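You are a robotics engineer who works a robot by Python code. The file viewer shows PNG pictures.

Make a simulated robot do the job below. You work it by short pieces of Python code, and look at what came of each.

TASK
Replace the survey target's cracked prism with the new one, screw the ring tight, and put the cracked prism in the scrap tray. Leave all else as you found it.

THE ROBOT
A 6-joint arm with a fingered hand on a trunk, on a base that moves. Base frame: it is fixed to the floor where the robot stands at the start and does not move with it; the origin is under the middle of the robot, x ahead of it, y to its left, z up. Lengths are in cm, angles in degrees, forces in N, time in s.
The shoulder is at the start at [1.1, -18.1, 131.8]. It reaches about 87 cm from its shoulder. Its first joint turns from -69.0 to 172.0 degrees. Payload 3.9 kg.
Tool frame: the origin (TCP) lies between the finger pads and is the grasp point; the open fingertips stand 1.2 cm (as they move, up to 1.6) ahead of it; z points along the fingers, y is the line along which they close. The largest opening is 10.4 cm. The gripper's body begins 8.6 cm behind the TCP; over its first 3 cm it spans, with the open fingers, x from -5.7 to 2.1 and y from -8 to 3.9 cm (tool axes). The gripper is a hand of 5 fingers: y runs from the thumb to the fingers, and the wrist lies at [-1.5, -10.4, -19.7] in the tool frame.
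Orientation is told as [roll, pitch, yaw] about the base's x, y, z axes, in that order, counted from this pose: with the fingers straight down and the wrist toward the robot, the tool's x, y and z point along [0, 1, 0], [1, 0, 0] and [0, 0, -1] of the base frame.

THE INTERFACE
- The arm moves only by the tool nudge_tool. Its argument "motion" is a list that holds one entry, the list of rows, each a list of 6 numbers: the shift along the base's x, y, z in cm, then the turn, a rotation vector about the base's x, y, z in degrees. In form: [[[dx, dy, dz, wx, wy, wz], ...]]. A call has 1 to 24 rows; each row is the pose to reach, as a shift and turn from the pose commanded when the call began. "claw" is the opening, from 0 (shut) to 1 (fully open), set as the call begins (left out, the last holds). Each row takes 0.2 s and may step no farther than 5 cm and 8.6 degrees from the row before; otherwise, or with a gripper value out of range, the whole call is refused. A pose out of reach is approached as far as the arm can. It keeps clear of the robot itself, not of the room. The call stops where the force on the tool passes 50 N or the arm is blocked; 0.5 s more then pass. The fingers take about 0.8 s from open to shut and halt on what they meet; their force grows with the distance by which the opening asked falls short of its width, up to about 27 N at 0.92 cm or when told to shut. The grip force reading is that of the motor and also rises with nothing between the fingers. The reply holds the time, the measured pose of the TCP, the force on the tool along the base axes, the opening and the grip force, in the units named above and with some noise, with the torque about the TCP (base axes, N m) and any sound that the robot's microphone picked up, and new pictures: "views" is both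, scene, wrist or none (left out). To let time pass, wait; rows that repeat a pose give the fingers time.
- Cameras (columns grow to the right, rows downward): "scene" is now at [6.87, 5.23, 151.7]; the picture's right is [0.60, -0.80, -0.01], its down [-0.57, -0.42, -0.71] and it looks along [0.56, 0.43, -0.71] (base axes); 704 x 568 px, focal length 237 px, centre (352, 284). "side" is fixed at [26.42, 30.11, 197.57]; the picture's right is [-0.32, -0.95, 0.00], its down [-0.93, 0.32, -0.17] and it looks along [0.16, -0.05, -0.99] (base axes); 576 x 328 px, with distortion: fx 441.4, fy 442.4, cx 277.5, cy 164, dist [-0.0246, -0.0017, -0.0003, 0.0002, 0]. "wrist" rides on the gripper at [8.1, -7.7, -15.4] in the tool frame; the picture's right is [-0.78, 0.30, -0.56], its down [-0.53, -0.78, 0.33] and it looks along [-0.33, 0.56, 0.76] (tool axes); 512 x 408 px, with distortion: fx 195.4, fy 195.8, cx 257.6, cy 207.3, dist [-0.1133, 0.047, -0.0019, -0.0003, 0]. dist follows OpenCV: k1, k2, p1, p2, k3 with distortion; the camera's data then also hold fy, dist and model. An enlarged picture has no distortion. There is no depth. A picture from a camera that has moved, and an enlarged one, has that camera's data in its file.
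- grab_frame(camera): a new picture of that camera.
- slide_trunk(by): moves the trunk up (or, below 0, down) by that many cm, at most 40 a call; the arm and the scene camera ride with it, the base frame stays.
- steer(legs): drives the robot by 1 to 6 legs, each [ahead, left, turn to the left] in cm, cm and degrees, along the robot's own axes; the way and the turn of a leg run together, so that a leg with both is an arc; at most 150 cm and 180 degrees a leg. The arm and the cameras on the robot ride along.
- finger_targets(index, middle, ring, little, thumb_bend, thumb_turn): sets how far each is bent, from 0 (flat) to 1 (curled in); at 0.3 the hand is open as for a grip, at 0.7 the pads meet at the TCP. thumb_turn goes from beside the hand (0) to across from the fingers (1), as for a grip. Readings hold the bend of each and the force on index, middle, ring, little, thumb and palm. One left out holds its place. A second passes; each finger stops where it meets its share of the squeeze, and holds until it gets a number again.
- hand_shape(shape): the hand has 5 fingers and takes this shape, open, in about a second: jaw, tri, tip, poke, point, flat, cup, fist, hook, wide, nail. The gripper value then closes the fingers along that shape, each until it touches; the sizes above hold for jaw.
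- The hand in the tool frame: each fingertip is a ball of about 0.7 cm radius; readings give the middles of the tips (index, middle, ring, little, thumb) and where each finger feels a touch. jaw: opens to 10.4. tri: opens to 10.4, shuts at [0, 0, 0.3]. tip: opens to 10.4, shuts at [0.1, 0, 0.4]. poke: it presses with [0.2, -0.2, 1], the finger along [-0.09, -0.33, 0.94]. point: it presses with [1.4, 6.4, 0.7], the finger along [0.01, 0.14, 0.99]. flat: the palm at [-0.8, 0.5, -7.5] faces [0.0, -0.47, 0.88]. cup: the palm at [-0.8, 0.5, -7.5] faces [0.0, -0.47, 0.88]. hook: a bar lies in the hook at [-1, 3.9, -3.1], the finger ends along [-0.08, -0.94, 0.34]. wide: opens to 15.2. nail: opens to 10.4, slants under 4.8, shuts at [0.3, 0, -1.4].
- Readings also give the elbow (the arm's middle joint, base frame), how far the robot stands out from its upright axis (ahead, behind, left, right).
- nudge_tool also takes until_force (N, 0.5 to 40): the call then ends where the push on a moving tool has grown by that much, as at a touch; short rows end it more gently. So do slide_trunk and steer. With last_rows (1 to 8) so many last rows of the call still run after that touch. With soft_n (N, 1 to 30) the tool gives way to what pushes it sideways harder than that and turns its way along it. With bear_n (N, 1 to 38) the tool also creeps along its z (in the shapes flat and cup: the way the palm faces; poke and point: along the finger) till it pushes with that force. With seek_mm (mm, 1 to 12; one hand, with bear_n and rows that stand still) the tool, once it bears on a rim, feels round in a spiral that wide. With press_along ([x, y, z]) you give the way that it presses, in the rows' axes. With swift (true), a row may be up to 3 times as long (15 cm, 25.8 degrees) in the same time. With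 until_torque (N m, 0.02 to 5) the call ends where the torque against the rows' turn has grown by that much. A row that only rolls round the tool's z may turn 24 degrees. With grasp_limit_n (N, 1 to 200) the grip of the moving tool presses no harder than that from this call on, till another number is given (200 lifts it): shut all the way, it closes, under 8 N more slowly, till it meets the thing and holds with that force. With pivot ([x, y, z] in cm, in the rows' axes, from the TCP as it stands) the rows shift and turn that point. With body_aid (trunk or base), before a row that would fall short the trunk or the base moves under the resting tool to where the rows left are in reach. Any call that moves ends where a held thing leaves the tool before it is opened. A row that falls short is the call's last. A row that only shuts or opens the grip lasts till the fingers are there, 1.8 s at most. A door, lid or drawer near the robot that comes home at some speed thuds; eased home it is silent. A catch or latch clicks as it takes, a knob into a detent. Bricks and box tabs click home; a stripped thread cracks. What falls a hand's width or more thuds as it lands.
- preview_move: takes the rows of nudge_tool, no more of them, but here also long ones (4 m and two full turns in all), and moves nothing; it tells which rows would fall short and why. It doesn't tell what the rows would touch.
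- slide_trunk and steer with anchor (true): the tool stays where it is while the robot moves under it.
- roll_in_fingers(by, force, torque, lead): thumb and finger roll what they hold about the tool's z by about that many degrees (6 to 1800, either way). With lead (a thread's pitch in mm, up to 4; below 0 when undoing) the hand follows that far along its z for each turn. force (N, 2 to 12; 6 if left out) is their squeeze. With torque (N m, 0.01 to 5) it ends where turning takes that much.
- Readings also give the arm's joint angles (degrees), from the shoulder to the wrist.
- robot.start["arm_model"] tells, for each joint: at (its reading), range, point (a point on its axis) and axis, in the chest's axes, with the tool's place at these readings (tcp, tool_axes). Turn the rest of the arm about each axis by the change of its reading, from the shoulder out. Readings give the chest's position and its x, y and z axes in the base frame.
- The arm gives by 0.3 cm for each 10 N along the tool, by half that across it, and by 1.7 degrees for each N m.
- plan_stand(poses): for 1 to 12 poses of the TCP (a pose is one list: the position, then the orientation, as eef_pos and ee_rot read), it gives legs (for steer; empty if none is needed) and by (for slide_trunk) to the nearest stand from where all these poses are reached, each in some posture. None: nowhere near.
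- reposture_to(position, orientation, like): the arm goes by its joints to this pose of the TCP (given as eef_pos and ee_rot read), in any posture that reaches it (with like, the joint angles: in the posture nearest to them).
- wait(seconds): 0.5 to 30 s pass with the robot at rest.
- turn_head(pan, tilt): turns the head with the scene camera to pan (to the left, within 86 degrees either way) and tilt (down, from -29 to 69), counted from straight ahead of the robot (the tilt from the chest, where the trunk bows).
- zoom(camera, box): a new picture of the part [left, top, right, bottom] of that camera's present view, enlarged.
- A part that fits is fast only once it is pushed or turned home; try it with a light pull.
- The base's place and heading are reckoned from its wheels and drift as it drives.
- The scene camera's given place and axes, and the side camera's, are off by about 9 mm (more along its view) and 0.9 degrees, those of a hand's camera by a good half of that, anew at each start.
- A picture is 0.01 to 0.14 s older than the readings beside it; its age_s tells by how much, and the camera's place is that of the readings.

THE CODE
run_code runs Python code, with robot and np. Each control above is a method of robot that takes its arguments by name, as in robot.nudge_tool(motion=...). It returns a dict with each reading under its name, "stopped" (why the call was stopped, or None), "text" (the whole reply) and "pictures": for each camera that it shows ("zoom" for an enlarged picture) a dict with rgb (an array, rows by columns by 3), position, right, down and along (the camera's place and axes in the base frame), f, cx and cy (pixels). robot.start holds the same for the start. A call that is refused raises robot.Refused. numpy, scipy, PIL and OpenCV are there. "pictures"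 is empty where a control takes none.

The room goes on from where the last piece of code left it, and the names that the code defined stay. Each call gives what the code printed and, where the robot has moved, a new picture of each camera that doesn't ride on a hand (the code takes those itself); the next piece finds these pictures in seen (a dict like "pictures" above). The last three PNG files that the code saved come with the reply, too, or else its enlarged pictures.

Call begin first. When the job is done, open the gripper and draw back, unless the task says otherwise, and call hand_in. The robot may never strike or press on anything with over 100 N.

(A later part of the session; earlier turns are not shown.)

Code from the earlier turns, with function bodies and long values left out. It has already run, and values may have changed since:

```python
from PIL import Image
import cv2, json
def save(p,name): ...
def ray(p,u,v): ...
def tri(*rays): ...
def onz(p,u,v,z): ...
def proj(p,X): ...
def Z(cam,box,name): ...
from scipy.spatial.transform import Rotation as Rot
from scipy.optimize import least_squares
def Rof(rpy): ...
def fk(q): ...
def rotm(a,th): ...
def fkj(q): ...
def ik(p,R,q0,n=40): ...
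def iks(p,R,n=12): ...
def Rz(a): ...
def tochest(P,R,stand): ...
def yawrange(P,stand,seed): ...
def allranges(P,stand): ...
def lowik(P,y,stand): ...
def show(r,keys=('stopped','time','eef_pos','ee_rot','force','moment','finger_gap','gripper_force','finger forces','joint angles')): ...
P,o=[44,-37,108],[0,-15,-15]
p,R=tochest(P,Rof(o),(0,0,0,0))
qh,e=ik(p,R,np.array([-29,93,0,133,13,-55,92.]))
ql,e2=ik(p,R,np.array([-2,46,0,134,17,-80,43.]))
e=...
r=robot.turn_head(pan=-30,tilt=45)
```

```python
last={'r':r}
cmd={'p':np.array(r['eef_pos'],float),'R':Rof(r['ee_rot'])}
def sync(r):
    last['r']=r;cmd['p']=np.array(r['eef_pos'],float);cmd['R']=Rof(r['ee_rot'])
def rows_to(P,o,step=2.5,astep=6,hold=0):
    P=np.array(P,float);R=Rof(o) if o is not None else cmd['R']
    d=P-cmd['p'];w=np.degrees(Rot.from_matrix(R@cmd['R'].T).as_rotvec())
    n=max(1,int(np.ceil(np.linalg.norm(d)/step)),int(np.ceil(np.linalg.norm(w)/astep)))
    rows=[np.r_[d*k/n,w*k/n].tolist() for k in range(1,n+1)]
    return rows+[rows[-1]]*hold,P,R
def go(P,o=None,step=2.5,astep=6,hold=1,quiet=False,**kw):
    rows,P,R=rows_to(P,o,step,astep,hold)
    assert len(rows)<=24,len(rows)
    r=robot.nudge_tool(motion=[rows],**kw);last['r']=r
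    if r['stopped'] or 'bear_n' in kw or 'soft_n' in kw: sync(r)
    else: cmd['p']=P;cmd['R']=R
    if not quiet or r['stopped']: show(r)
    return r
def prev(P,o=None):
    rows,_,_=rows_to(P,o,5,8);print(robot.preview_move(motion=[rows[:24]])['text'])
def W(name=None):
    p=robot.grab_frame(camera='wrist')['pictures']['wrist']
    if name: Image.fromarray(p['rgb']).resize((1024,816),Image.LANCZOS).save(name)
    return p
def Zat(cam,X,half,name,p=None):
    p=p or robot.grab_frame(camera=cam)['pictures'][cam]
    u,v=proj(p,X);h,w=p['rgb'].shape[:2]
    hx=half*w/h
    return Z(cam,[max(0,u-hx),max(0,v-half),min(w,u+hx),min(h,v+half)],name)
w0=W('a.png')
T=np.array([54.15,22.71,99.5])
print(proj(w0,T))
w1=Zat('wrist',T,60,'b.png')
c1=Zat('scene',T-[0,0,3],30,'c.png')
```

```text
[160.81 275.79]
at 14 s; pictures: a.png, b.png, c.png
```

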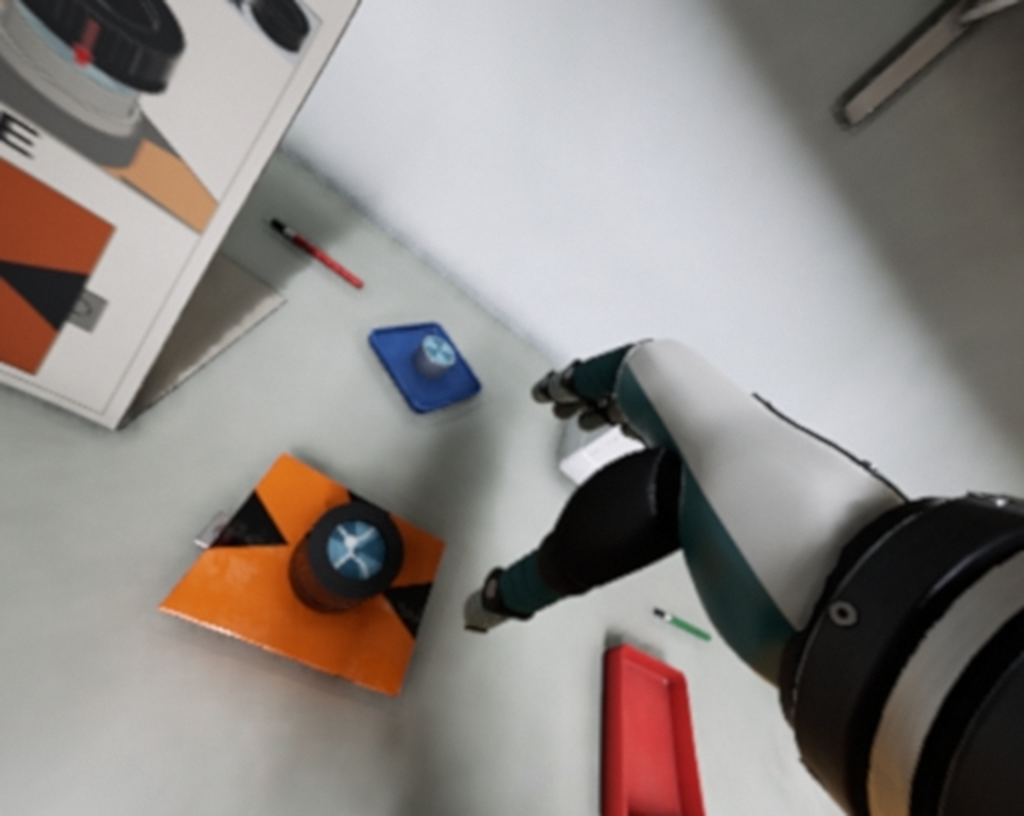

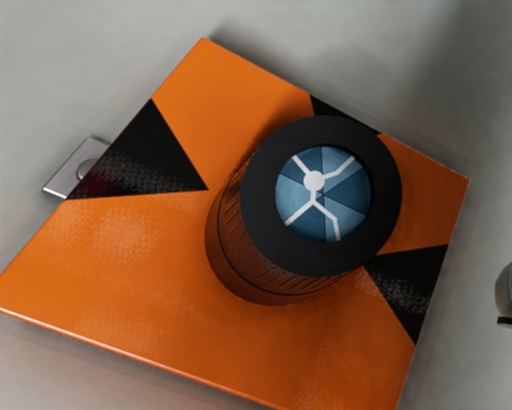

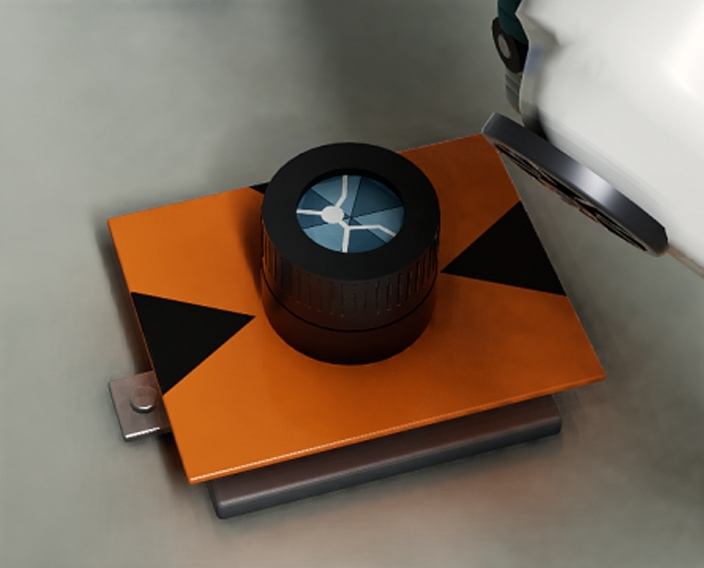

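```python
views=[]
def snap(pts=(('T',[54.2,22.3,97],75),('N',[76.5,33.5,94],30))):
    rr=robot.wait(seconds=0.5)
    p=robot.grab_frame(camera='wrist')['pictures']['wrist']
    d={'r':rr,'full':p}
    for nm,X,half in pts:
        u,v=proj(p,X)
        if 20<u<492 and 20<v<388: d[nm]=Zat('wrist',X,half,'tmp.png',p)
    views.append(d);return d
snap()
for P,o in [([56,20,107],[0,0,24]),([55,22,106],[0,0,55]),([55,23,106],[0,0,85])]:
    prev(P,o)
    r=go(P,o)
    if r['stopped']:break
    snap()
def montage(ims,name,cols=2):
    h=max(i.shape[0] for i in ims);w=max(i.shape[1] for i in ims);n=len(ims);rows=(n+cols-1)//cols
    M=np.zeros((rows*h,cols*w,3),np.uint8)
    for k,i in enumerate(ims): M[k//cols*h:k//cols*h+i.shape[0],k%cols*w:k%cols*w+i.shape[1]]=i
    Image.fromarray(M).save(name)
import os;os.remove('tmp.png')
montage([v['T']['rgb'] for v in views],'a.png')
montage([v['N']['rgb'] for v in views if 'N' in v],'b.png')
```

```text
every row is in reach
fingertips at the last pose, as now bent (base frame): [[61.0, 22.9, 106.6], [61.8, 21.4, 106.5], [62.5, 19.8, 106.9], [62.9, 18.4, 108.8], [50.6, 17.6, 106.7]]
{'stopped': None, 'time': 16.0, 'eef_pos': [55.99, 20.02, 107.2], 'ee_rot': [0.0, 0.0, 24.0], 'force': [-0.5, -0.3, -0.4], 'moment': [-0.03, 0.01, 0.02], 'finger_gap': 10.36, 'gripper_force': 0.1, 'finger forces': [0.1, 0.1, 0.0, 0.1, 0.0, 0.1], 'joint angles': [12.7, 29.8, 0.0, 132.6, 18.8, -107.2, 30.2]}
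every row is in reach
fingertips at the last pose, as now bent (base frame): [[57.8, 27.1, 105.6], [59.3, 26.2, 105.5], [60.6, 25.2, 105.9], [61.8, 24.2, 107.8], [51.6, 17.2, 105.7]]
{'stopped': None, 'time': 18.1, 'eef_pos': [55.0, 21.86, 105.91], 'ee_rot': [-0.1, 0.3, 55.0], 'force': [-0.5, 0.6, -1.0], 'moment': [-0.01, 0.01, 0.02], 'finger_gap': 10.36, 'gripper_force': 0.1, 'finger forces': [0.1, 0.1, 0.1, 0.0, 0.0, 0.0], 'joint angles': [7.3, 46.8, 0.0, 131.5, 47.7, -87.8, 16.1]}
every row is in reach
fingertips at the last pose, as now bent (base frame): [[54.9, 28.8, 105.6], [56.6, 28.8, 105.5], [58.3, 28.6, 105.9], [59.7, 28.3, 107.8], [54.5, 17.1, 105.7]]
{'stopped': None, 'time': 20.3, 'eef_pos': [54.88, 22.93, 105.96], 'ee_rot': [0.2, 0.1, 85.1], 'force': [-0.5, -0.8, 0.6], 'moment': [0.01, -0.02, -0.01], 'finger_gap': 10.36, 'gripper_force': 0.1, 'finger forces': [0.1, 0.1, 0.0, 0.0, 0.0, 0.0], 'joint angles': [13.8, 49.7, 0.0, 122.3, 71.3, -86.7, -14.1]}
at 21 s; pictures: scene, side, a.png, b.png
```

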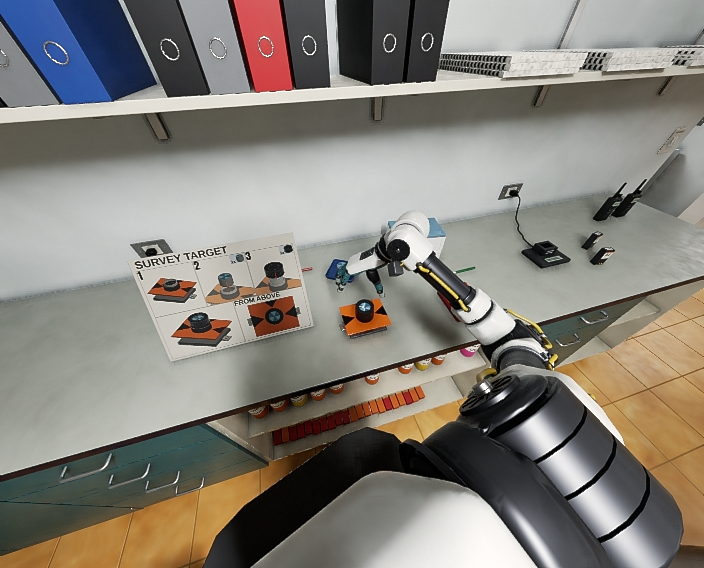

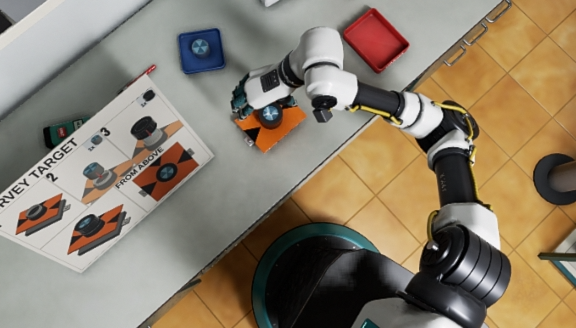

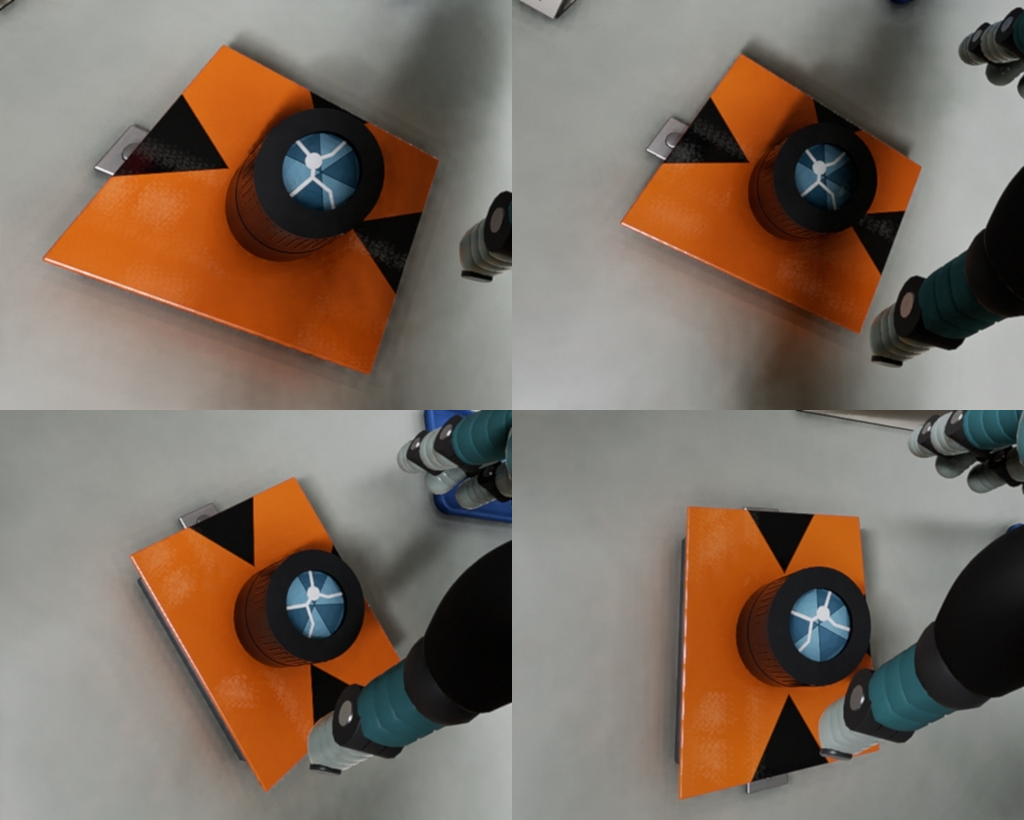

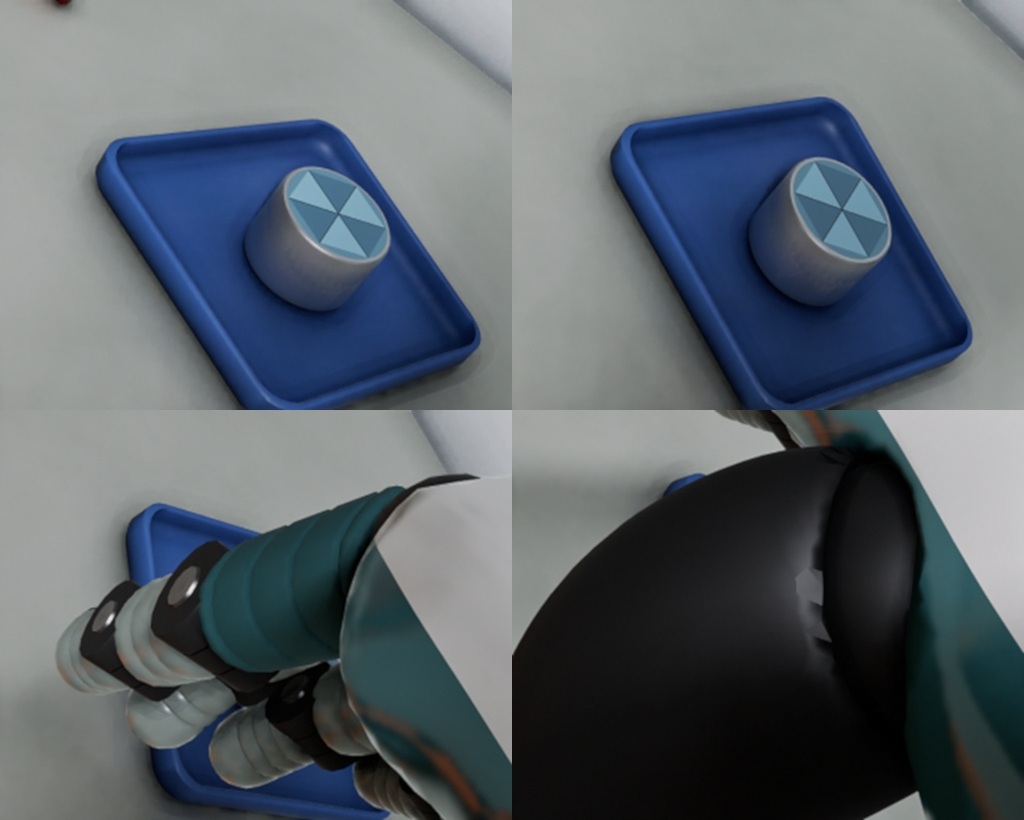

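```python
for P,o in [([66,21,106],[0,0,50]),([75,31,103],[0,0,60]),([75.5,32,102],[0,0,24]),([62,18,106],[0,-15,0])]:
    prev(P,o)
    r=go(P,o)
    if r['stopped']:break
    snap((('T',[54.2,22.3,97],75),('N',[76.7,32.5,94],40)))
os.remove('tmp.png')
blank=np.zeros((408,512,3),np.uint8)
montage([v['T']['rgb'] if 'T' in v else blank for v in views[4:]],'a.png')
montage([v['N']['rgb'] if 'N' in v else blank for v in views[4:]],'b.png')
print([(v['T']['rgb'].shape if 'T' in v else None, v['N']['rgb'].shape if 'N' in v else None) for v in views])
```

```text
every row is in reach
fingertips at the last pose, as now bent (base frame): [[69.2, 25.8, 105.6], [70.6, 24.8, 105.5], [71.9, 23.7, 105.9], [72.9, 22.6, 107.8], [62.2, 16.5, 105.7]]
{'stopped': None, 'time': 23.4, 'eef_pos': [65.99, 21.1, 105.92], 'ee_rot': [-0.2, 0.1, 50.1], 'force': [0.1, 0.4, -0.2], 'moment': [0.0, -0.01, 0.01], 'finger_gap': 10.36, 'gripper_force': 0.1, 'finger forces': [0.0, 0.0, 0.0, 0.0, 0.1, 0.0], 'joint angles': [22.8, 40.5, 0.0, 108.0, 45.2, -88.8, 2.8]}
every row is in reach
fingertips at the last pose, as now bent (base frame): [[77.4, 36.3, 102.6], [78.9, 35.6, 102.5], [80.3, 34.7, 102.9], [81.5, 33.8, 104.8], [72.0, 25.9, 102.7]]
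{'stopped': None, 'time': 25.7, 'eef_pos': [75.15, 30.83, 103.02], 'ee_rot': [0.0, 0.1, 60.1], 'force': [-0.3, -0.7, -0.3], 'moment': [0.01, 0.03, 0.0], 'finger_gap': 10.36, 'gripper_force': 0.0, 'finger forces': [0.0, 0.0, 0.0, 0.1, 0.1, 0.1], 'joint angles': [49.6, 20.8, 0.0, 65.4, 32.3, -83.1, -27.2]}
every row is in reach
fingertips at the last pose, as now bent (base frame): [[80.5, 34.9, 101.6], [81.3, 33.4, 101.5], [82.0, 31.8, 101.9], [82.4, 30.4, 103.8], [70.1, 29.6, 101.7]]
{'stopped': None, 'time': 28.6, 'eef_pos': [75.5, 31.98, 101.94], 'ee_rot': [-0.3, 0.4, 23.9], 'force': [-1.0, -0.2, -0.1], 'moment': [0.0, 0.03, 0.02], 'finger_gap': 10.36, 'gripper_force': 0.0, 'finger forces': [0.0, 0.0, 0.1, 0.1, 0.0, 0.1], 'joint angles': [46.0, 12.5, 0.0, 68.3, 2.8, -78.3, 9.5]}
every row is in reach
fingertips at the last pose, as now bent (base frame): [[67.7, 18.6, 107.1], [67.8, 16.9, 107.0], [67.7, 15.2, 107.4], [67.0, 13.7, 109.2], [56.3, 18.0, 104.2]]
{'stopped': None, 'time': 31.6, 'eef_pos': [62.08, 17.91, 105.79], 'ee_rot': [-0.1, -14.5, 0.2], 'force': [-0.1, -0.8, -0.5], 'moment': [0.01, -0.01, 0.0], 'finger_gap': 10.36, 'gripper_force': 0.0, 'finger forces': [0.0, 0.0, 0.0, 0.0, 0.0, 0.0], 'joint angles': [10.9, 19.0, 0.0, 122.5, -13.7, -92.7, 36.9]}
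[((410, 512, 3), (410, 512, 3)), ((410, 512, 3), (410, 512, 3)), ((410, 512, 3), (410, 512, 3)), ((410, 512, 3), (410, 512, 3)), ((410, 512, 3), (410, 512, 3)), (None, (410, 512, 3)), (None, (410, 512, 3)), ((410, 512, 3), (410, 512, 3))]
at 32 s; pictures: scene, side, a.png, b.png
```

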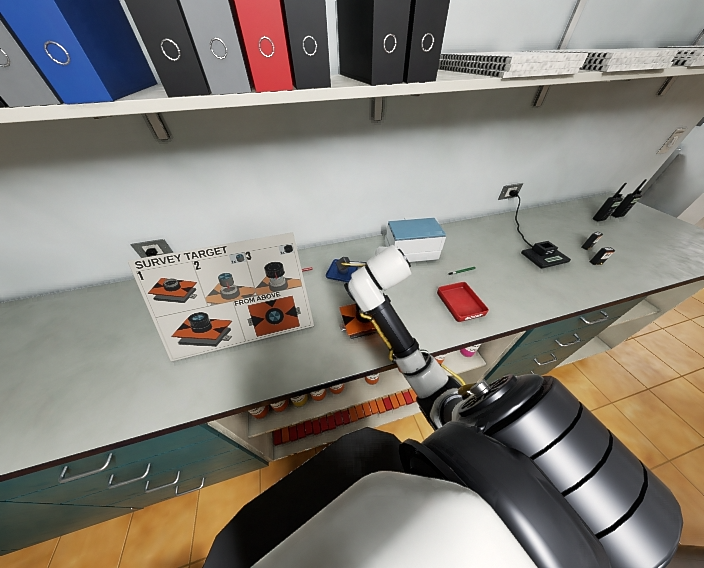

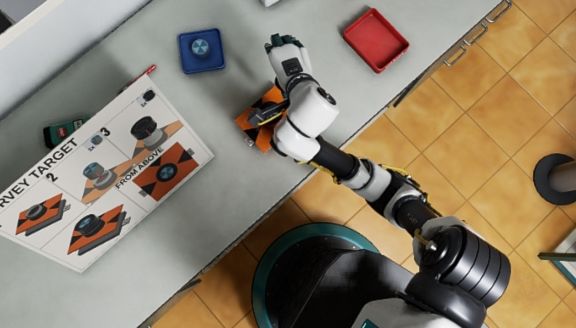

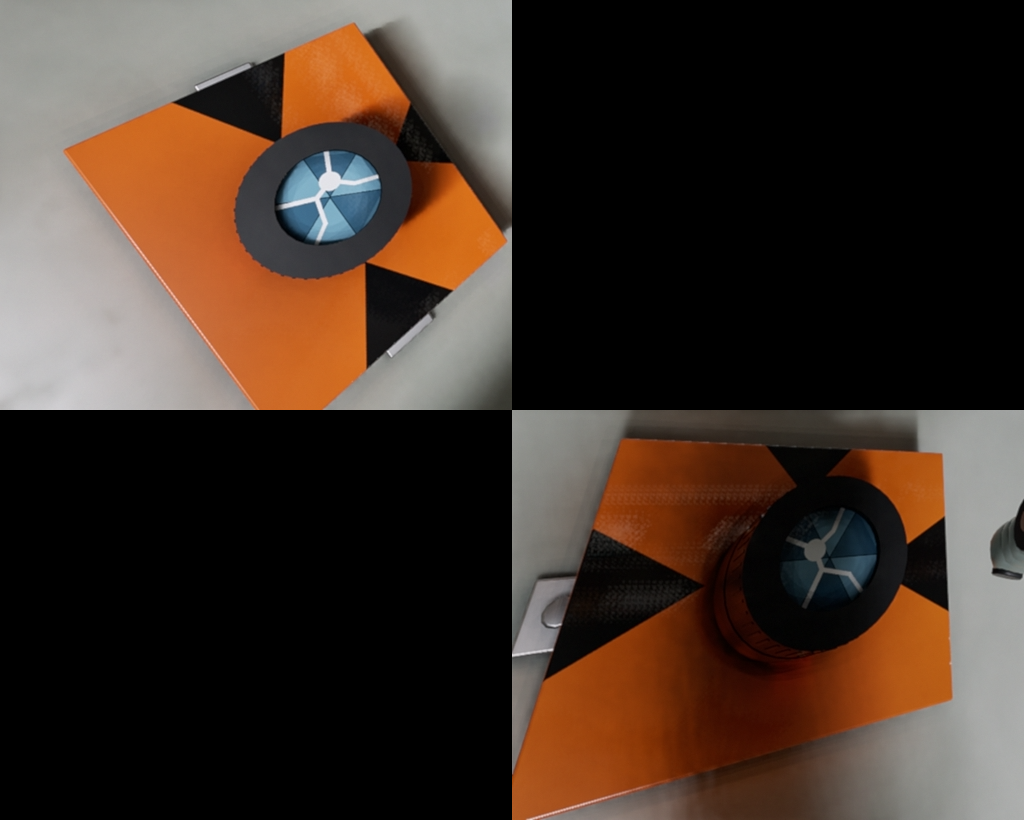

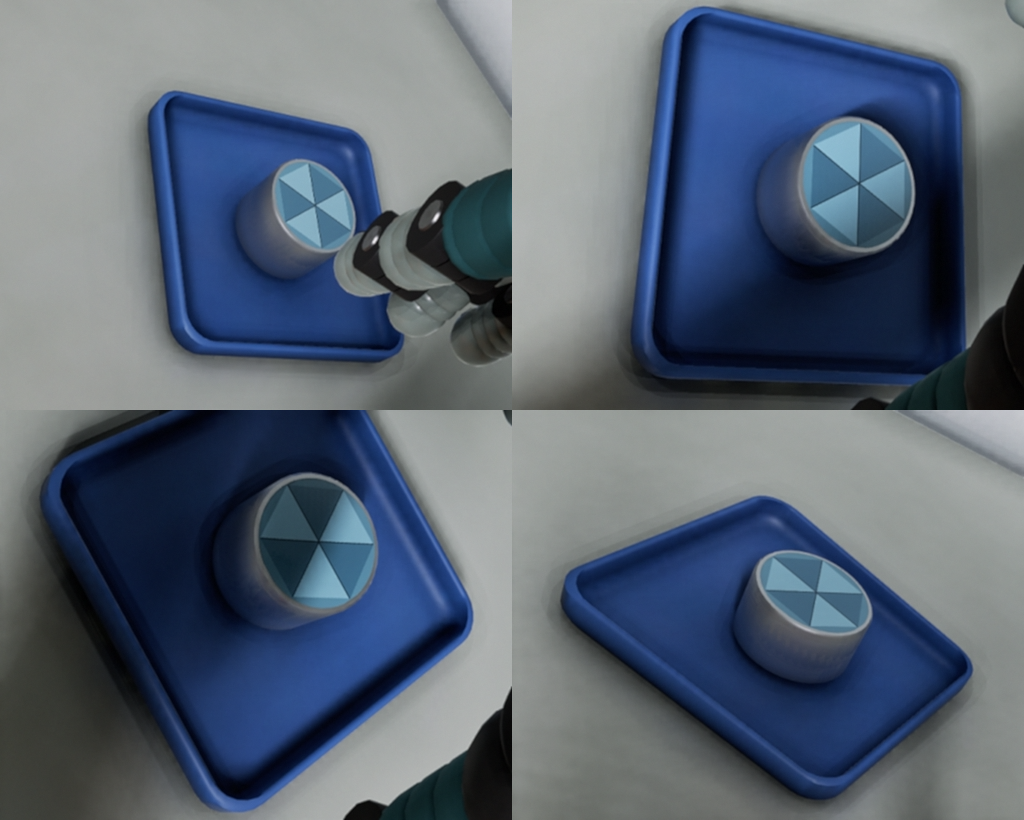

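```python
obs=[]
def add(i,k,**f):
    for n,uv in f.items(): obs.append((views[i][k],n,np.array(uv,float)))
add(0,'T',FL=(224,45),FR=(439,160),NR=(370,373),NL=(43,259),tL=(229,168),tR=(354,231),dot=(314,161))
add(1,'T',FL=(230,54),FR=(410,167),NR=(348,332),NL=(109,224),tL=(237,162),tR=(340,228),dot=(307,168))
add(2,'T',FL=(294,67),NL=(131,146),NR=(267,381),tL=(254,156),tR=(311,254),dot=(313,184))
add(3,'T',NL=(176,97),FL=(347,107),NR=(168,388),FR=(367,339),tL=(273,163),tR=(277,284),dot=(311,203))
add(4,'T',NL=(64,150),FL=(354,23),FR=(507,240),dot=(330,181))
add(7,'T',FL=(110,28),FR=(430,44),NR=(440,289),tL=(194,176),dot=(303,140))
for i,uv in {0:(337,213),1:(329,208),4:(315,204),5:(348,183),6:(318,131),7:(305,182)}.items(): add(i,'N',N=uv)
names=sorted({o[1] for o in obs})
X0={n:tri(*[ray(p,*uv) for p,m,uv in obs if m==n]) for n in names}
for n in names: print(n,X0[n])
def corr(p,c):
    Rm=np.array([p['right'],p['down'],p['along']]).T
    q=dict(p);q['position']=np.array(p['position'])+Rm@c[:3]
    Rn=Rm@Rot.from_rotvec(np.radians(c[3:6])).as_matrix()
    q['right'],q['down'],q['along']=Rn.T
    return q
def res(x):
    c=x[:6];X=dict(zip(names,x[6:].reshape(-1,3)));out=[]
    for p,n,uv in obs:
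        out+=list((proj(corr(p,c),X[n])-uv)/p['f']*600/1.5)
    out+=list(c[:3]/0.4)+list(c[3:]/0.5)
    zs=np.array([X[n][2] for n in('FL','FR','NL','NR','tL','tR')]);out+=list((zs-zs.mean())/0.05)
    return np.array(out)
s=least_squares(res,np.r_[np.zeros(6),np.concatenate([X0[n][0] for n in names])])
CW=s.x[:6];X=dict(zip(names,s.x[6:].reshape(-1,3)))
print('cam',CW,'rms',np.sqrt(np.mean(s.fun**2)));print(X)
cov=np.linalg.inv(s.jac.T@s.jac);print('sd',np.sqrt(np.diag(cov)))
print('plate centre',(X['FL']+X['FR']+X['NL']+X['NR'])/4,(X['tL']+X['tR'])/2)
print(np.linalg.norm(X['FL']-X['FR']),np.linalg.norm(X['NL']-X['NR']),np.linalg.norm(X['FL']-X['NL']),np.linalg.norm(X['FR']-X['NR']))
print(s.fun[:-12].reshape(-1,2).T)
```

```text
FL (array([58.53, 30.08, 94.3 ]), [0.13, 0.04, 0.15, 0.2, 0.28, 0.21])
FR (array([63.74, 17.56, 94.5 ]), [0.17, 0.05, 0.24, 0.36, 0.21])
N (array([79.84, 32.7 , 93.52]), [0.12, 0.05, 0.13, 0.26, 0.18, 0.29])
NL (array([48.71, 25.95, 94.  ]), [0.19, 0.17, 0.13, 0.21, 0.21])
NR (array([53.69, 13.67, 95.33]), [0.19, 0.08, 0.09, 0.07, 0.06])
dot (array([56.29, 22.27, 98.38]), [0.17, 0.04, 0.12, 0.23, 0.34, 0.22])
tL (array([54.64, 24.53, 95.37]), [0.14, 0.09, 0.12, 0.01, 0.09])
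tR (array([55.9 , 18.74, 97.8 ]), [0.14, 0.09, 0.33, 0.15])
cam [-0.47  0.1  -0.03 -0.1  -0.43  0.04] rms 1.189353637989594
{'FL': array([58.31, 30.47, 93.21]), 'FR': array([63.76, 17.59, 93.21]), 'N': array([79.36, 32.96, 93.  ]), 'NL': array([48.18, 26.12, 93.21]), 'NR': array([53.7 , 13.27, 93.22]), 'dot': array([56.11, 22.42, 97.21]), 'tL': array([54.72, 24.85, 93.23]), 'tR': array([57.19, 18.54, 93.29])}
sd [0.11 0.12 0.09 0.19 0.19 0.18 0.05 0.05 0.12 0.05 0.04 0.12 0.13 0.06
 0.19 0.04 0.05 0.12 0.04 0.04 0.12 0.04 0.04 0.14 0.04 0.04 0.12 0.05
 0.04 0.13]
plate centre [55.99 21.86 93.21] [55.96 21.69 93.26]
13.986299059013655 13.990273893045167 11.027528267936875 10.949373655581509
[[ 0.4   0.62  0.7   1.38  0.65 -0.66  0.14  0.08  0.07 -0.25  0.47  0.91
  -3.38  0.45  0.07 -1.57 -1.5  -0.25 -1.39 -0.65  1.14  1.16  1.38  1.07
   0.71 -1.48  0.94 -0.45 -0.13 -0.78 -0.26  0.47  0.37  0.28 -1.32 -0.23
  -0.06  0.27 -0.69 -0.4   1.98 -0.91]
 [ 0.55  0.28 -0.06  0.96  0.77 -1.73  0.78  0.48  0.33  0.76 -0.39  0.76
  -6.3   0.31  0.09  0.32  0.8   0.93  4.61  0.52 -1.41 -1.22 -0.79 -0.81
  -0.72  3.07 -0.07 -0.6  -1.18  0.18 -0.6   0.68 -0.06 -0.27 -0.56 -0.35
   0.17  0.78 -0.87 -0.5  -0.19  0.63]]
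at 32 s; pictures: none, as the robot has not moved
```

```python
obs=[o for o in obs if o[1]!='tR']
names=sorted({o[1] for o in obs})
def res(x):
    c=x[:6];X=dict(zip(names,x[6:].reshape(-1,3)));out=[]
    for p,n,uv in obs:
        out+=list((proj(corr(p,c),X[n])-uv)/p['f']*600/1.5)
    out+=list(c[:3]/0.4)+list(c[3:]/0.5)
    zs=np.array([X[n][2] for n in('FL','FR','NL','NR','tL')]);out+=list((zs-zs.mean())/0.05)
    return np.array(out)
s=least_squares(res,np.r_[CW,np.concatenate([X[n] for n in names])])
CW=s.x[:6];X=dict(zip(names,s.x[6:].reshape(-1,3)))
print('cam',CW,'rms',np.sqrt(np.mean(s.fun**2)));print(X)
PC=(X['FL']+X['FR']+X['NL']+X['NR'])/4;print('plate centre',PC)
def circ(c,r,n=90):
    a=np.linspace(0,2*np.pi,n);return np.c_[c[0]+r*np.cos(a),c[1]+r*np.sin(a),np.full(n,c[2])]
def overlay(p,circles,sc=2,cor=True):
    q=corr(p,CW) if cor else p
    im=cv2.resize(p['rgb'],None,fx=sc,fy=sc,interpolation=cv2.INTER_CUBIC)
    im=(255*(im/255.)**0.6).astype(np.uint8)
    for c,r,col in circles:
        for Xp in circ(c,r,48):
            u,v=(proj(q,Xp)+0.5)*sc-0.5
            cv2.circle(im,(int(round(u)),int(round(v))),1,col,-1)
    return im
cs=[([PC[0],PC[1],97.5],2.85,(0,255,0)),([PC[0],PC[1],97.5],1.75,(0,255,0)),([PC[0],PC[1],93.2],2.85,(0,255,255))]
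montage([overlay(views[i]['T'],cs)[150:650,350:900] for i in (0,2,3,4)],'a.png')
N=X['N']
cs=[(N,2.1,(0,255,0)),([N[0],N[1],90.3],2.1,(255,255,0))]
montage([overlay(views[i]['N'],cs)[100:650,350:900] for i in (1,5,6,7)],'b.png')
```

```text
cam [-0.51  0.02  0.03 -0.27 -0.31 -0.07] rms 0.6606806689309352
{'FL': array([58.37, 30.44, 93.12]), 'FR': array([63.83, 17.55, 93.13]), 'N': array([79.45, 32.92, 92.88]), 'NL': array([48.23, 26.11, 93.12]), 'NR': array([53.75, 13.23, 93.15]), 'dot': array([56.13, 22.41, 97.22]), 'tL': array([54.78, 24.83, 93.15])}
plate centre [56.04 21.83 93.13]
at 32 s; pictures: a.png, b.png
```

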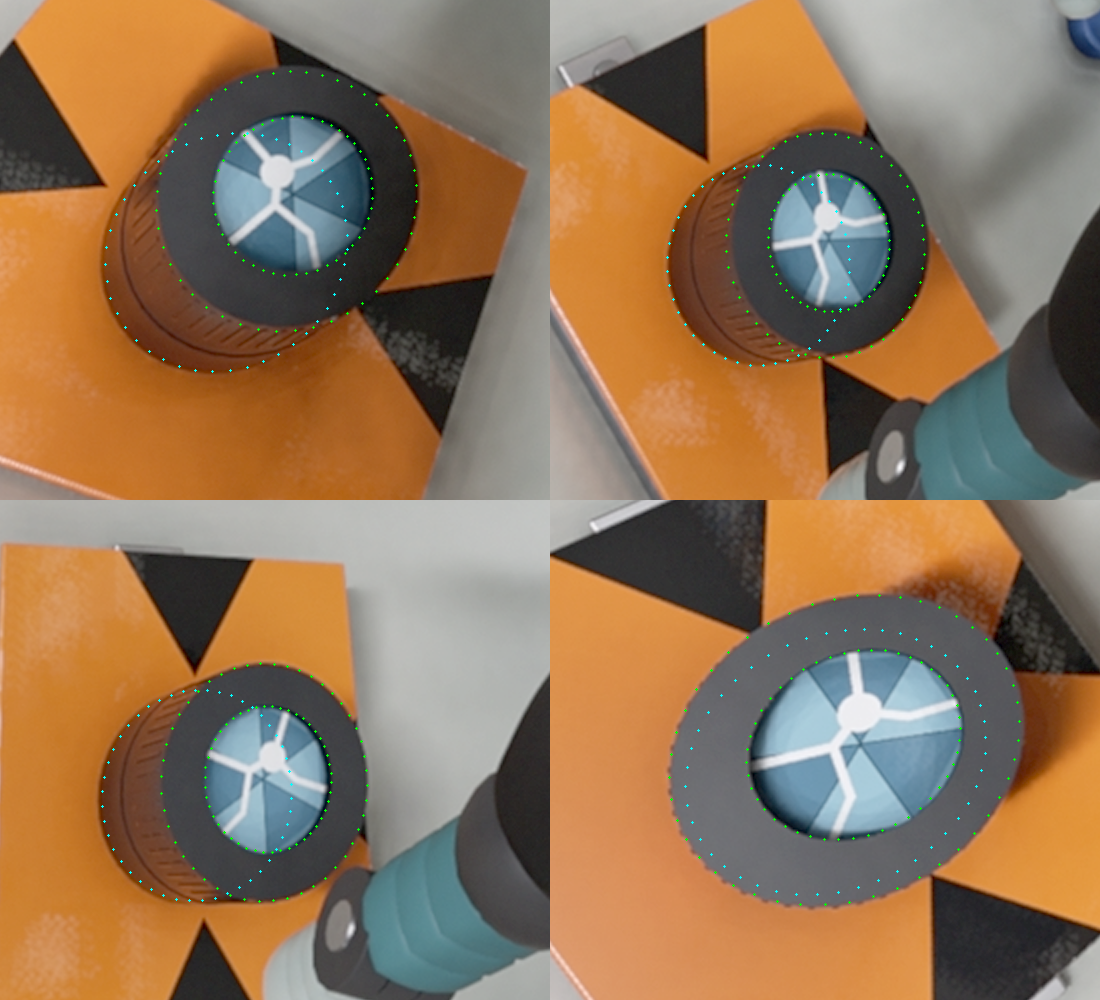

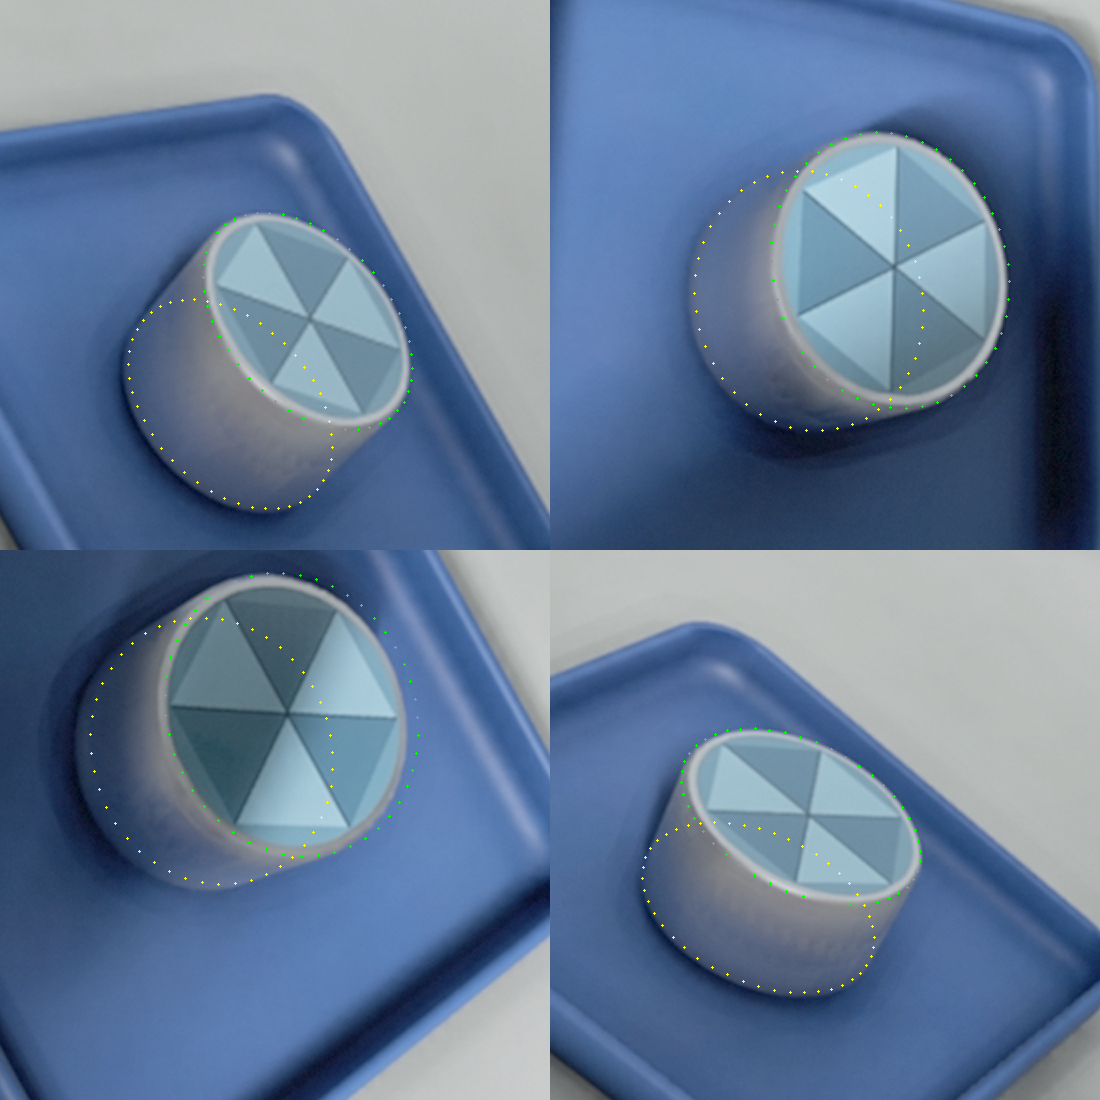

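```python
T=np.array([PC[0],PC[1],97.5])
r=go([T[0],T[1],104],[0,0,10])
r=robot.hand_shape(shape='tri');print(r['text'])
for c in (0.8,0.55,0.4,0.8):
    r=go(cmd['p'],None,hold=4,claw=c,quiet=True);print(c,r['finger_gap'],r['fingertips'],r['bend'])
rows=[[0,0,-7.7,0,0,0]]+[[0,0,-7.7,0,0,a] for a in (-10,-20,-30,-40,0,30,60,80,100,110,120)]
print(robot.preview_move(motion=[rows])['text'])
w=W('a.png')
```

```text
{'stopped': None, 'time': 33.5, 'eef_pos': [56.07, 21.68, 103.8], 'ee_rot': [-0.3, 0.1, 10.1], 'force': [-0.5, -0.1, 0.6], 'moment': [-0.04, -0.03, 0.01], 'finger_gap': 10.36, 'gripper_force': 0.1, 'finger forces': [0.0, 0.1, 0.1, 0.1, 0.0, 0.0], 'joint angles': [15.1, 10.8, 0.0, 124.7, -7.4, -107.0, 25.2]}
time: 34.4
eef_pos: [56.07, 21.68, 103.8]
ee_rot: [-0.3, 0.1, 10.1]
force: [-0.8, -0.5, -0.9]
moment: [0.02, 0.02, 0.02]
finger_gap: 10.2
gripper_force: 0.1
shape: tri
bend: [0.31, 0.3, 0.93, 0.92, 0.3, 0.97]
finger forces: [0.1, 0.1, 0.0, 0.0, 0.1, 0.1]
fingertips: [[0.83, 5.77, 0.31], [-0.93, 5.96, 0.42], [-2.52, -0.7, -5.23], [-3.59, -0.88, -5.47], [0.0, -5.95, 0.24]]
joint angles: [15.1, 10.7, 0.0, 124.7, -7.5, -107.0, 25.2]
elbow: [27.37, 7.88, 100.97]
trunk travel left (down, up): [-42.1, 3.6]
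robot x, y, heading: [2.55, 19.35, 39.1]
stands out: [49.9, 29.7, 28.4, 38.1]
chest position: [0.74, 16.86, 131.73]
chest axes: [[0.7724, 0.6352, -0.0048], [-0.6352, 0.7724, 0.0025], [0.0053, 0.0011, 1.0]]
head pan, tilt: [-30.0, 44.9]
0.8 8.27 [[0.89, 4.88, 0.39], [-0.89, 4.87, 0.38], [-2.54, -0.69, -5.55], [-3.62, -0.97, -6.1], [0.05, -4.91, 0.34]] [0.38, 0.38, 0.95, 0.96, 0.39, 0.98]
0.55 5.68 [[0.98, 3.57, 0.47], [-0.97, 3.48, 0.37], [-2.54, -0.69, -5.55], [-3.62, -0.83, -6.19], [-0.02, -3.71, 0.32]] [0.48, 0.48, 0.95, 0.96, 0.48, 1.0]
0.4 4.07 [[0.87, 2.88, 0.38], [-0.93, 2.81, 0.43], [-2.54, -0.69, -5.55], [-3.62, -0.83, -6.19], [0.02, -2.91, 0.27]] [0.54, 0.54, 0.95, 0.96, 0.54, 1.0]
0.8 8.29 [[0.92, 4.82, 0.35], [-0.9, 4.83, 0.38], [-2.54, -0.69, -5.55], [-3.62, -0.83, -6.19], [0.05, -5.03, 0.29]] [0.38, 0.38, 0.95, 0.96, 0.39, 0.98]
every row is in reach
fingertips at the last pose, as now bent (base frame): [[52.2, 25.0, 95.8], [53.6, 26.1, 95.8], [58.4, 22.9, 101.7], [59.3, 23.5, 102.4], [59.2, 18.0, 95.9]]
at 41 s; pictures: scene, side, a.png
```

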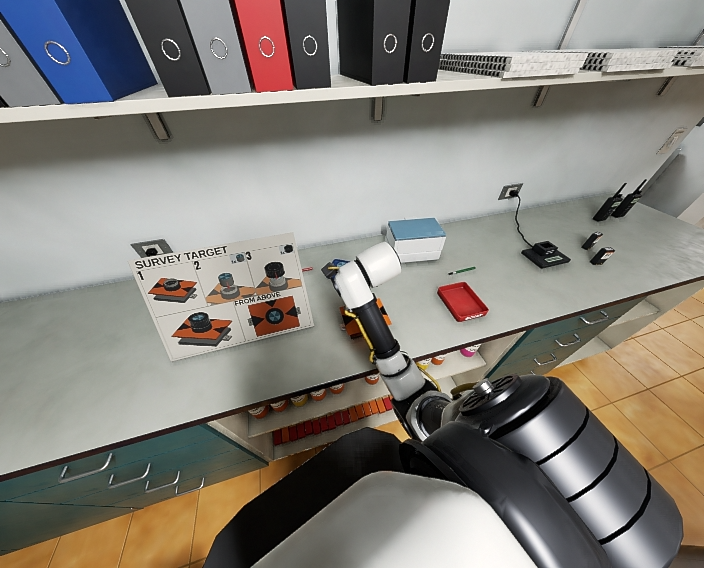

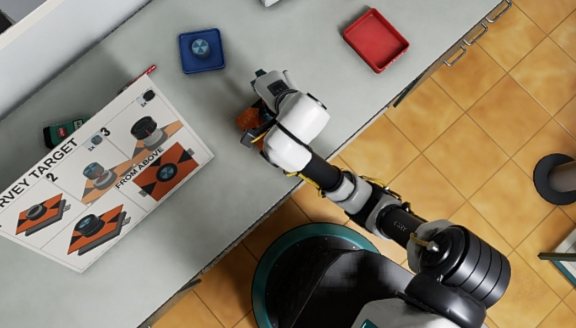

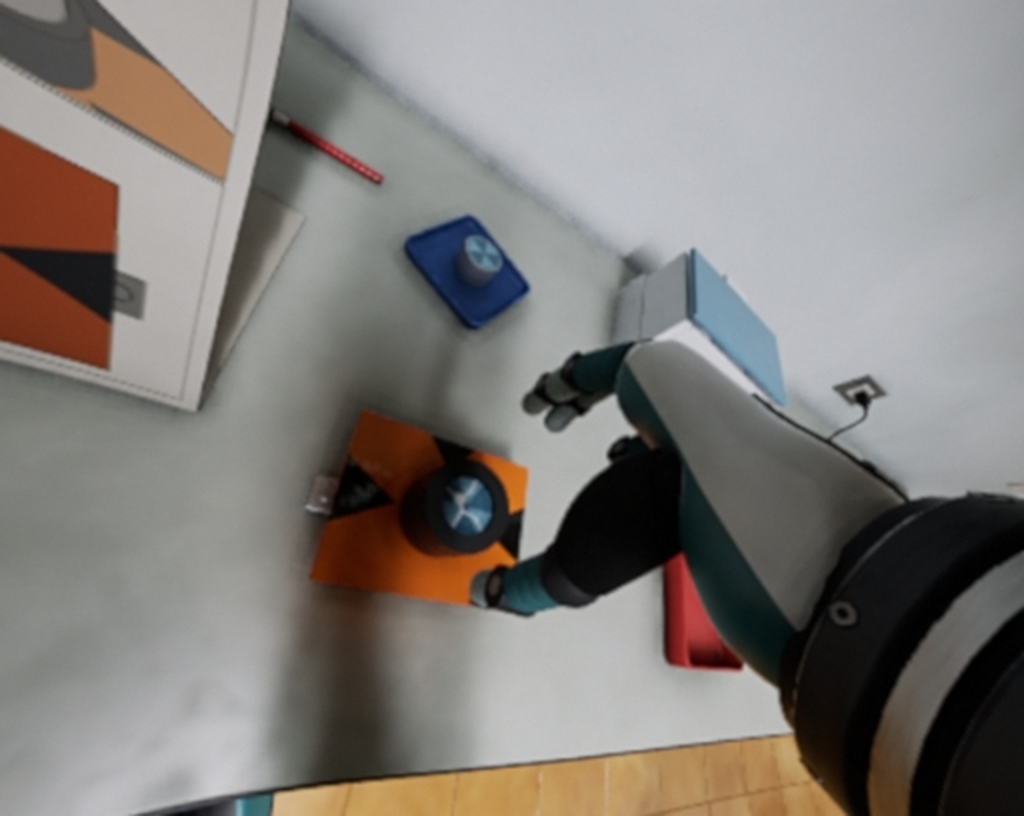

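```python
def fix(P,o,n=2,tol=0.06,**kw):
    for k in range(n):
        r=last['r']
        e=np.array(P)-r['eef_pos'];ea=np.degrees(Rot.from_matrix(Rof(o)@Rof(r['ee_rot']).T).magnitude())
        if np.linalg.norm(e)<tol and ea<0.3:break
        sync(r);r=go(P,o,hold=2,quiet=True,**kw)
    return last['r']
r=go([T[0],T[1],100],[0,0,0],quiet=True);r=fix([T[0],T[1],100],[0,0,0]);show(r)
r=go([T[0],T[1],96.7],[0,0,0],step=1,until_force=5)
r=fix([T[0],T[1],96.7],[0,0,0]);show(r)
w=Zat('wrist',T-[0,0,1],70,'a.png')
```

```text
{'stopped': None, 'time': 43.3, 'eef_pos': [56.04, 21.76, 99.95], 'ee_rot': [0.1, -0.2, 0.1], 'force': [0.7, 0.2, 0.9], 'moment': [0.02, 0.01, 0.01], 'finger_gap': 8.29, 'gripper_force': 0.1, 'finger forces': [0.0, 0.0, 0.1, 0.0, 0.0, 0.0], 'joint angles': [11.8, 5.8, 0.0, 119.7, -17.3, -100.8, 31.8]}
{'stopped': None, 'time': 45.1, 'eef_pos': [56.09, 21.76, 96.67], 'ee_rot': [0.1, -0.1, -0.4], 'force': [0.0, -0.3, -0.5], 'moment': [-0.01, 0.01, -0.02], 'finger_gap': 8.29, 'gripper_force': 0.1, 'finger forces': [0.1, 0.0, 0.0, 0.0, 0.1, 0.0], 'joint angles': [8.2, 5.5, 0.0, 116.9, -17.7, -95.1, 34.2]}
{'stopped': None, 'time': 46.5, 'eef_pos': [55.87, 22.04, 96.66], 'ee_rot': [0.0, 0.3, 0.1], 'force': [-0.1, -0.6, 0.0], 'moment': [-0.03, 0.05, 0.03], 'finger_gap': 8.29, 'gripper_force': 0.0, 'finger forces': [0.0, 0.0, 0.0, 0.0, 0.0, 0.1], 'joint angles': [8.5, 5.0, 0.0, 116.7, -17.9, -95.3, 33.4]}
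at 47 s; pictures: scene, side, a.png
```

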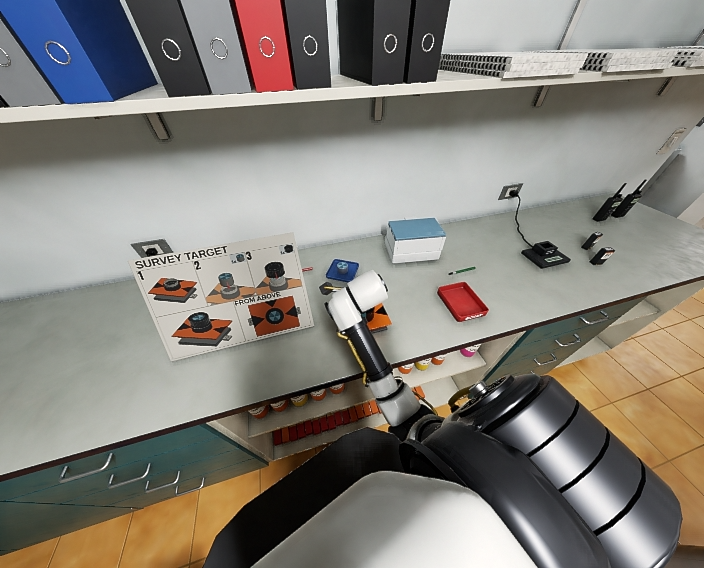

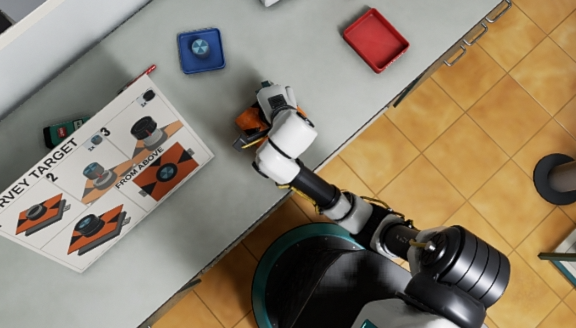

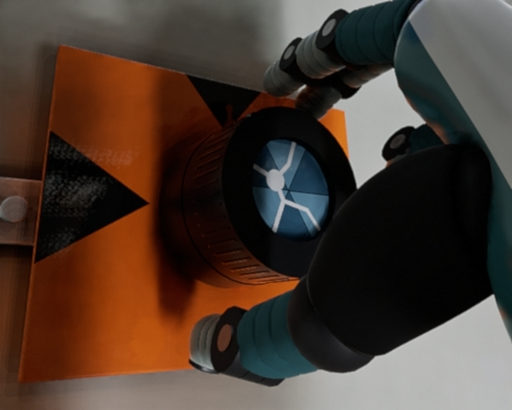

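```python
def rel(d=(0,0,0),w=(0,0,0),n=1,hold=2,quiet=False,**kw):
    d=np.array(d,float);w=np.array(w,float)
    rows=[np.r_[d*k/n,w*k/n].tolist() for k in range(1,n+1)];rows+=[rows[-1]]*hold
    r=robot.nudge_tool(motion=[rows],**kw);last['r']=r
    if r['stopped'] or 'bear_n' in kw or 'soft_n' in kw: sync(r)
    else: cmd['p']=cmd['p']+d;cmd['R']=Rot.from_rotvec(np.radians(w)).as_matrix()@cmd['R']
    if not quiet or r['stopped']: show(r)
    return r
r=rel([0.1,-0.13,0]);cmd['p']=np.array([T[0],T[1],96.7]);cmd['R']=Rof([0,0,0])
r=rel(hold=5,claw=0,grasp_limit_n=10);print(r['text'])
w=Zat('wrist',T-[0,0,1],70,'a.png')
```

```text
{'stopped': None, 'time': 47.2, 'eef_pos': [55.87, 22.02, 96.65], 'ee_rot': [0.0, 0.3, 0.1], 'force': [0.0, 0.0, 0.2], 'moment': [0.0, 0.03, -0.02], 'finger_gap': 8.29, 'gripper_force': 0.0, 'finger forces': [0.0, 0.1, 0.1, 0.1, 0.1, 0.0], 'joint angles': [8.5, 5.0, 0.0, 116.7, -17.9, -95.3, 33.5]}
{'stopped': None, 'time': 49.8, 'eef_pos': [55.89, 22.01, 96.62], 'ee_rot': [0.0, 0.3, 0.0], 'force': [0.4, 1.4, 0.1], 'moment': [-0.01, 0.02, 0.0], 'finger_gap': 5.03, 'gripper_force': 9.7, 'finger forces': [4.6, 5.1, 0.0, 0.1, 9.3, 0.0], 'joint angles': [8.4, 5.1, 0.0, 116.7, -17.8, -95.3, 33.6]}
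time: 49.8
eef_pos: [55.89, 22.01, 96.62]
ee_rot: [0.0, 0.3, 0.0]
force: [0.4, 1.4, 0.1]
mean force: [0.32, 0.24, 0.08]
moment: [-0.01, 0.02, 0.0]
finger_gap: 5.03
gripper_force: 9.7
shape: tri
bend: [0.51, 0.51, 1.0, 1.0, 0.5, 1.0]
finger forces: [4.6, 5.1, 0.0, 0.1, 9.3, 0.0]
fingertips: [[0.83, 3.14, 0.3], [-0.96, 3.14, 0.38], [-2.56, -0.66, -6.27], [-3.55, -0.8, -6.85], [0.06, -3.28, 0.33]]
touch: [[0.75, 2.64, 0.46], [-0.86, 2.68, 0.36], -, -, [-0.04, -2.87, 0.32]]
joint angles: [8.4, 5.1, 0.0, 116.7, -17.8, -95.3, 33.6]
elbow: [22.61, 7.96, 99.61]
joints allow a turn about the tool's z of: [60.0, -130.0]
trunk travel left (down, up): [-42.1, 3.6]
robot x, y, heading: [2.55, 19.35, 39.1]
stands out: [48.6, 29.7, 28.4, 37.8]
chest position: [0.74, 16.91, 131.73]
chest axes: [[0.7723, 0.6352, -0.005], [-0.6352, 0.7723, 0.0022], [0.0053, 0.0015, 1.0]]
head pan, tilt: [-30.0, 44.9]
at 50 s; pictures: scene, side, a.png
```

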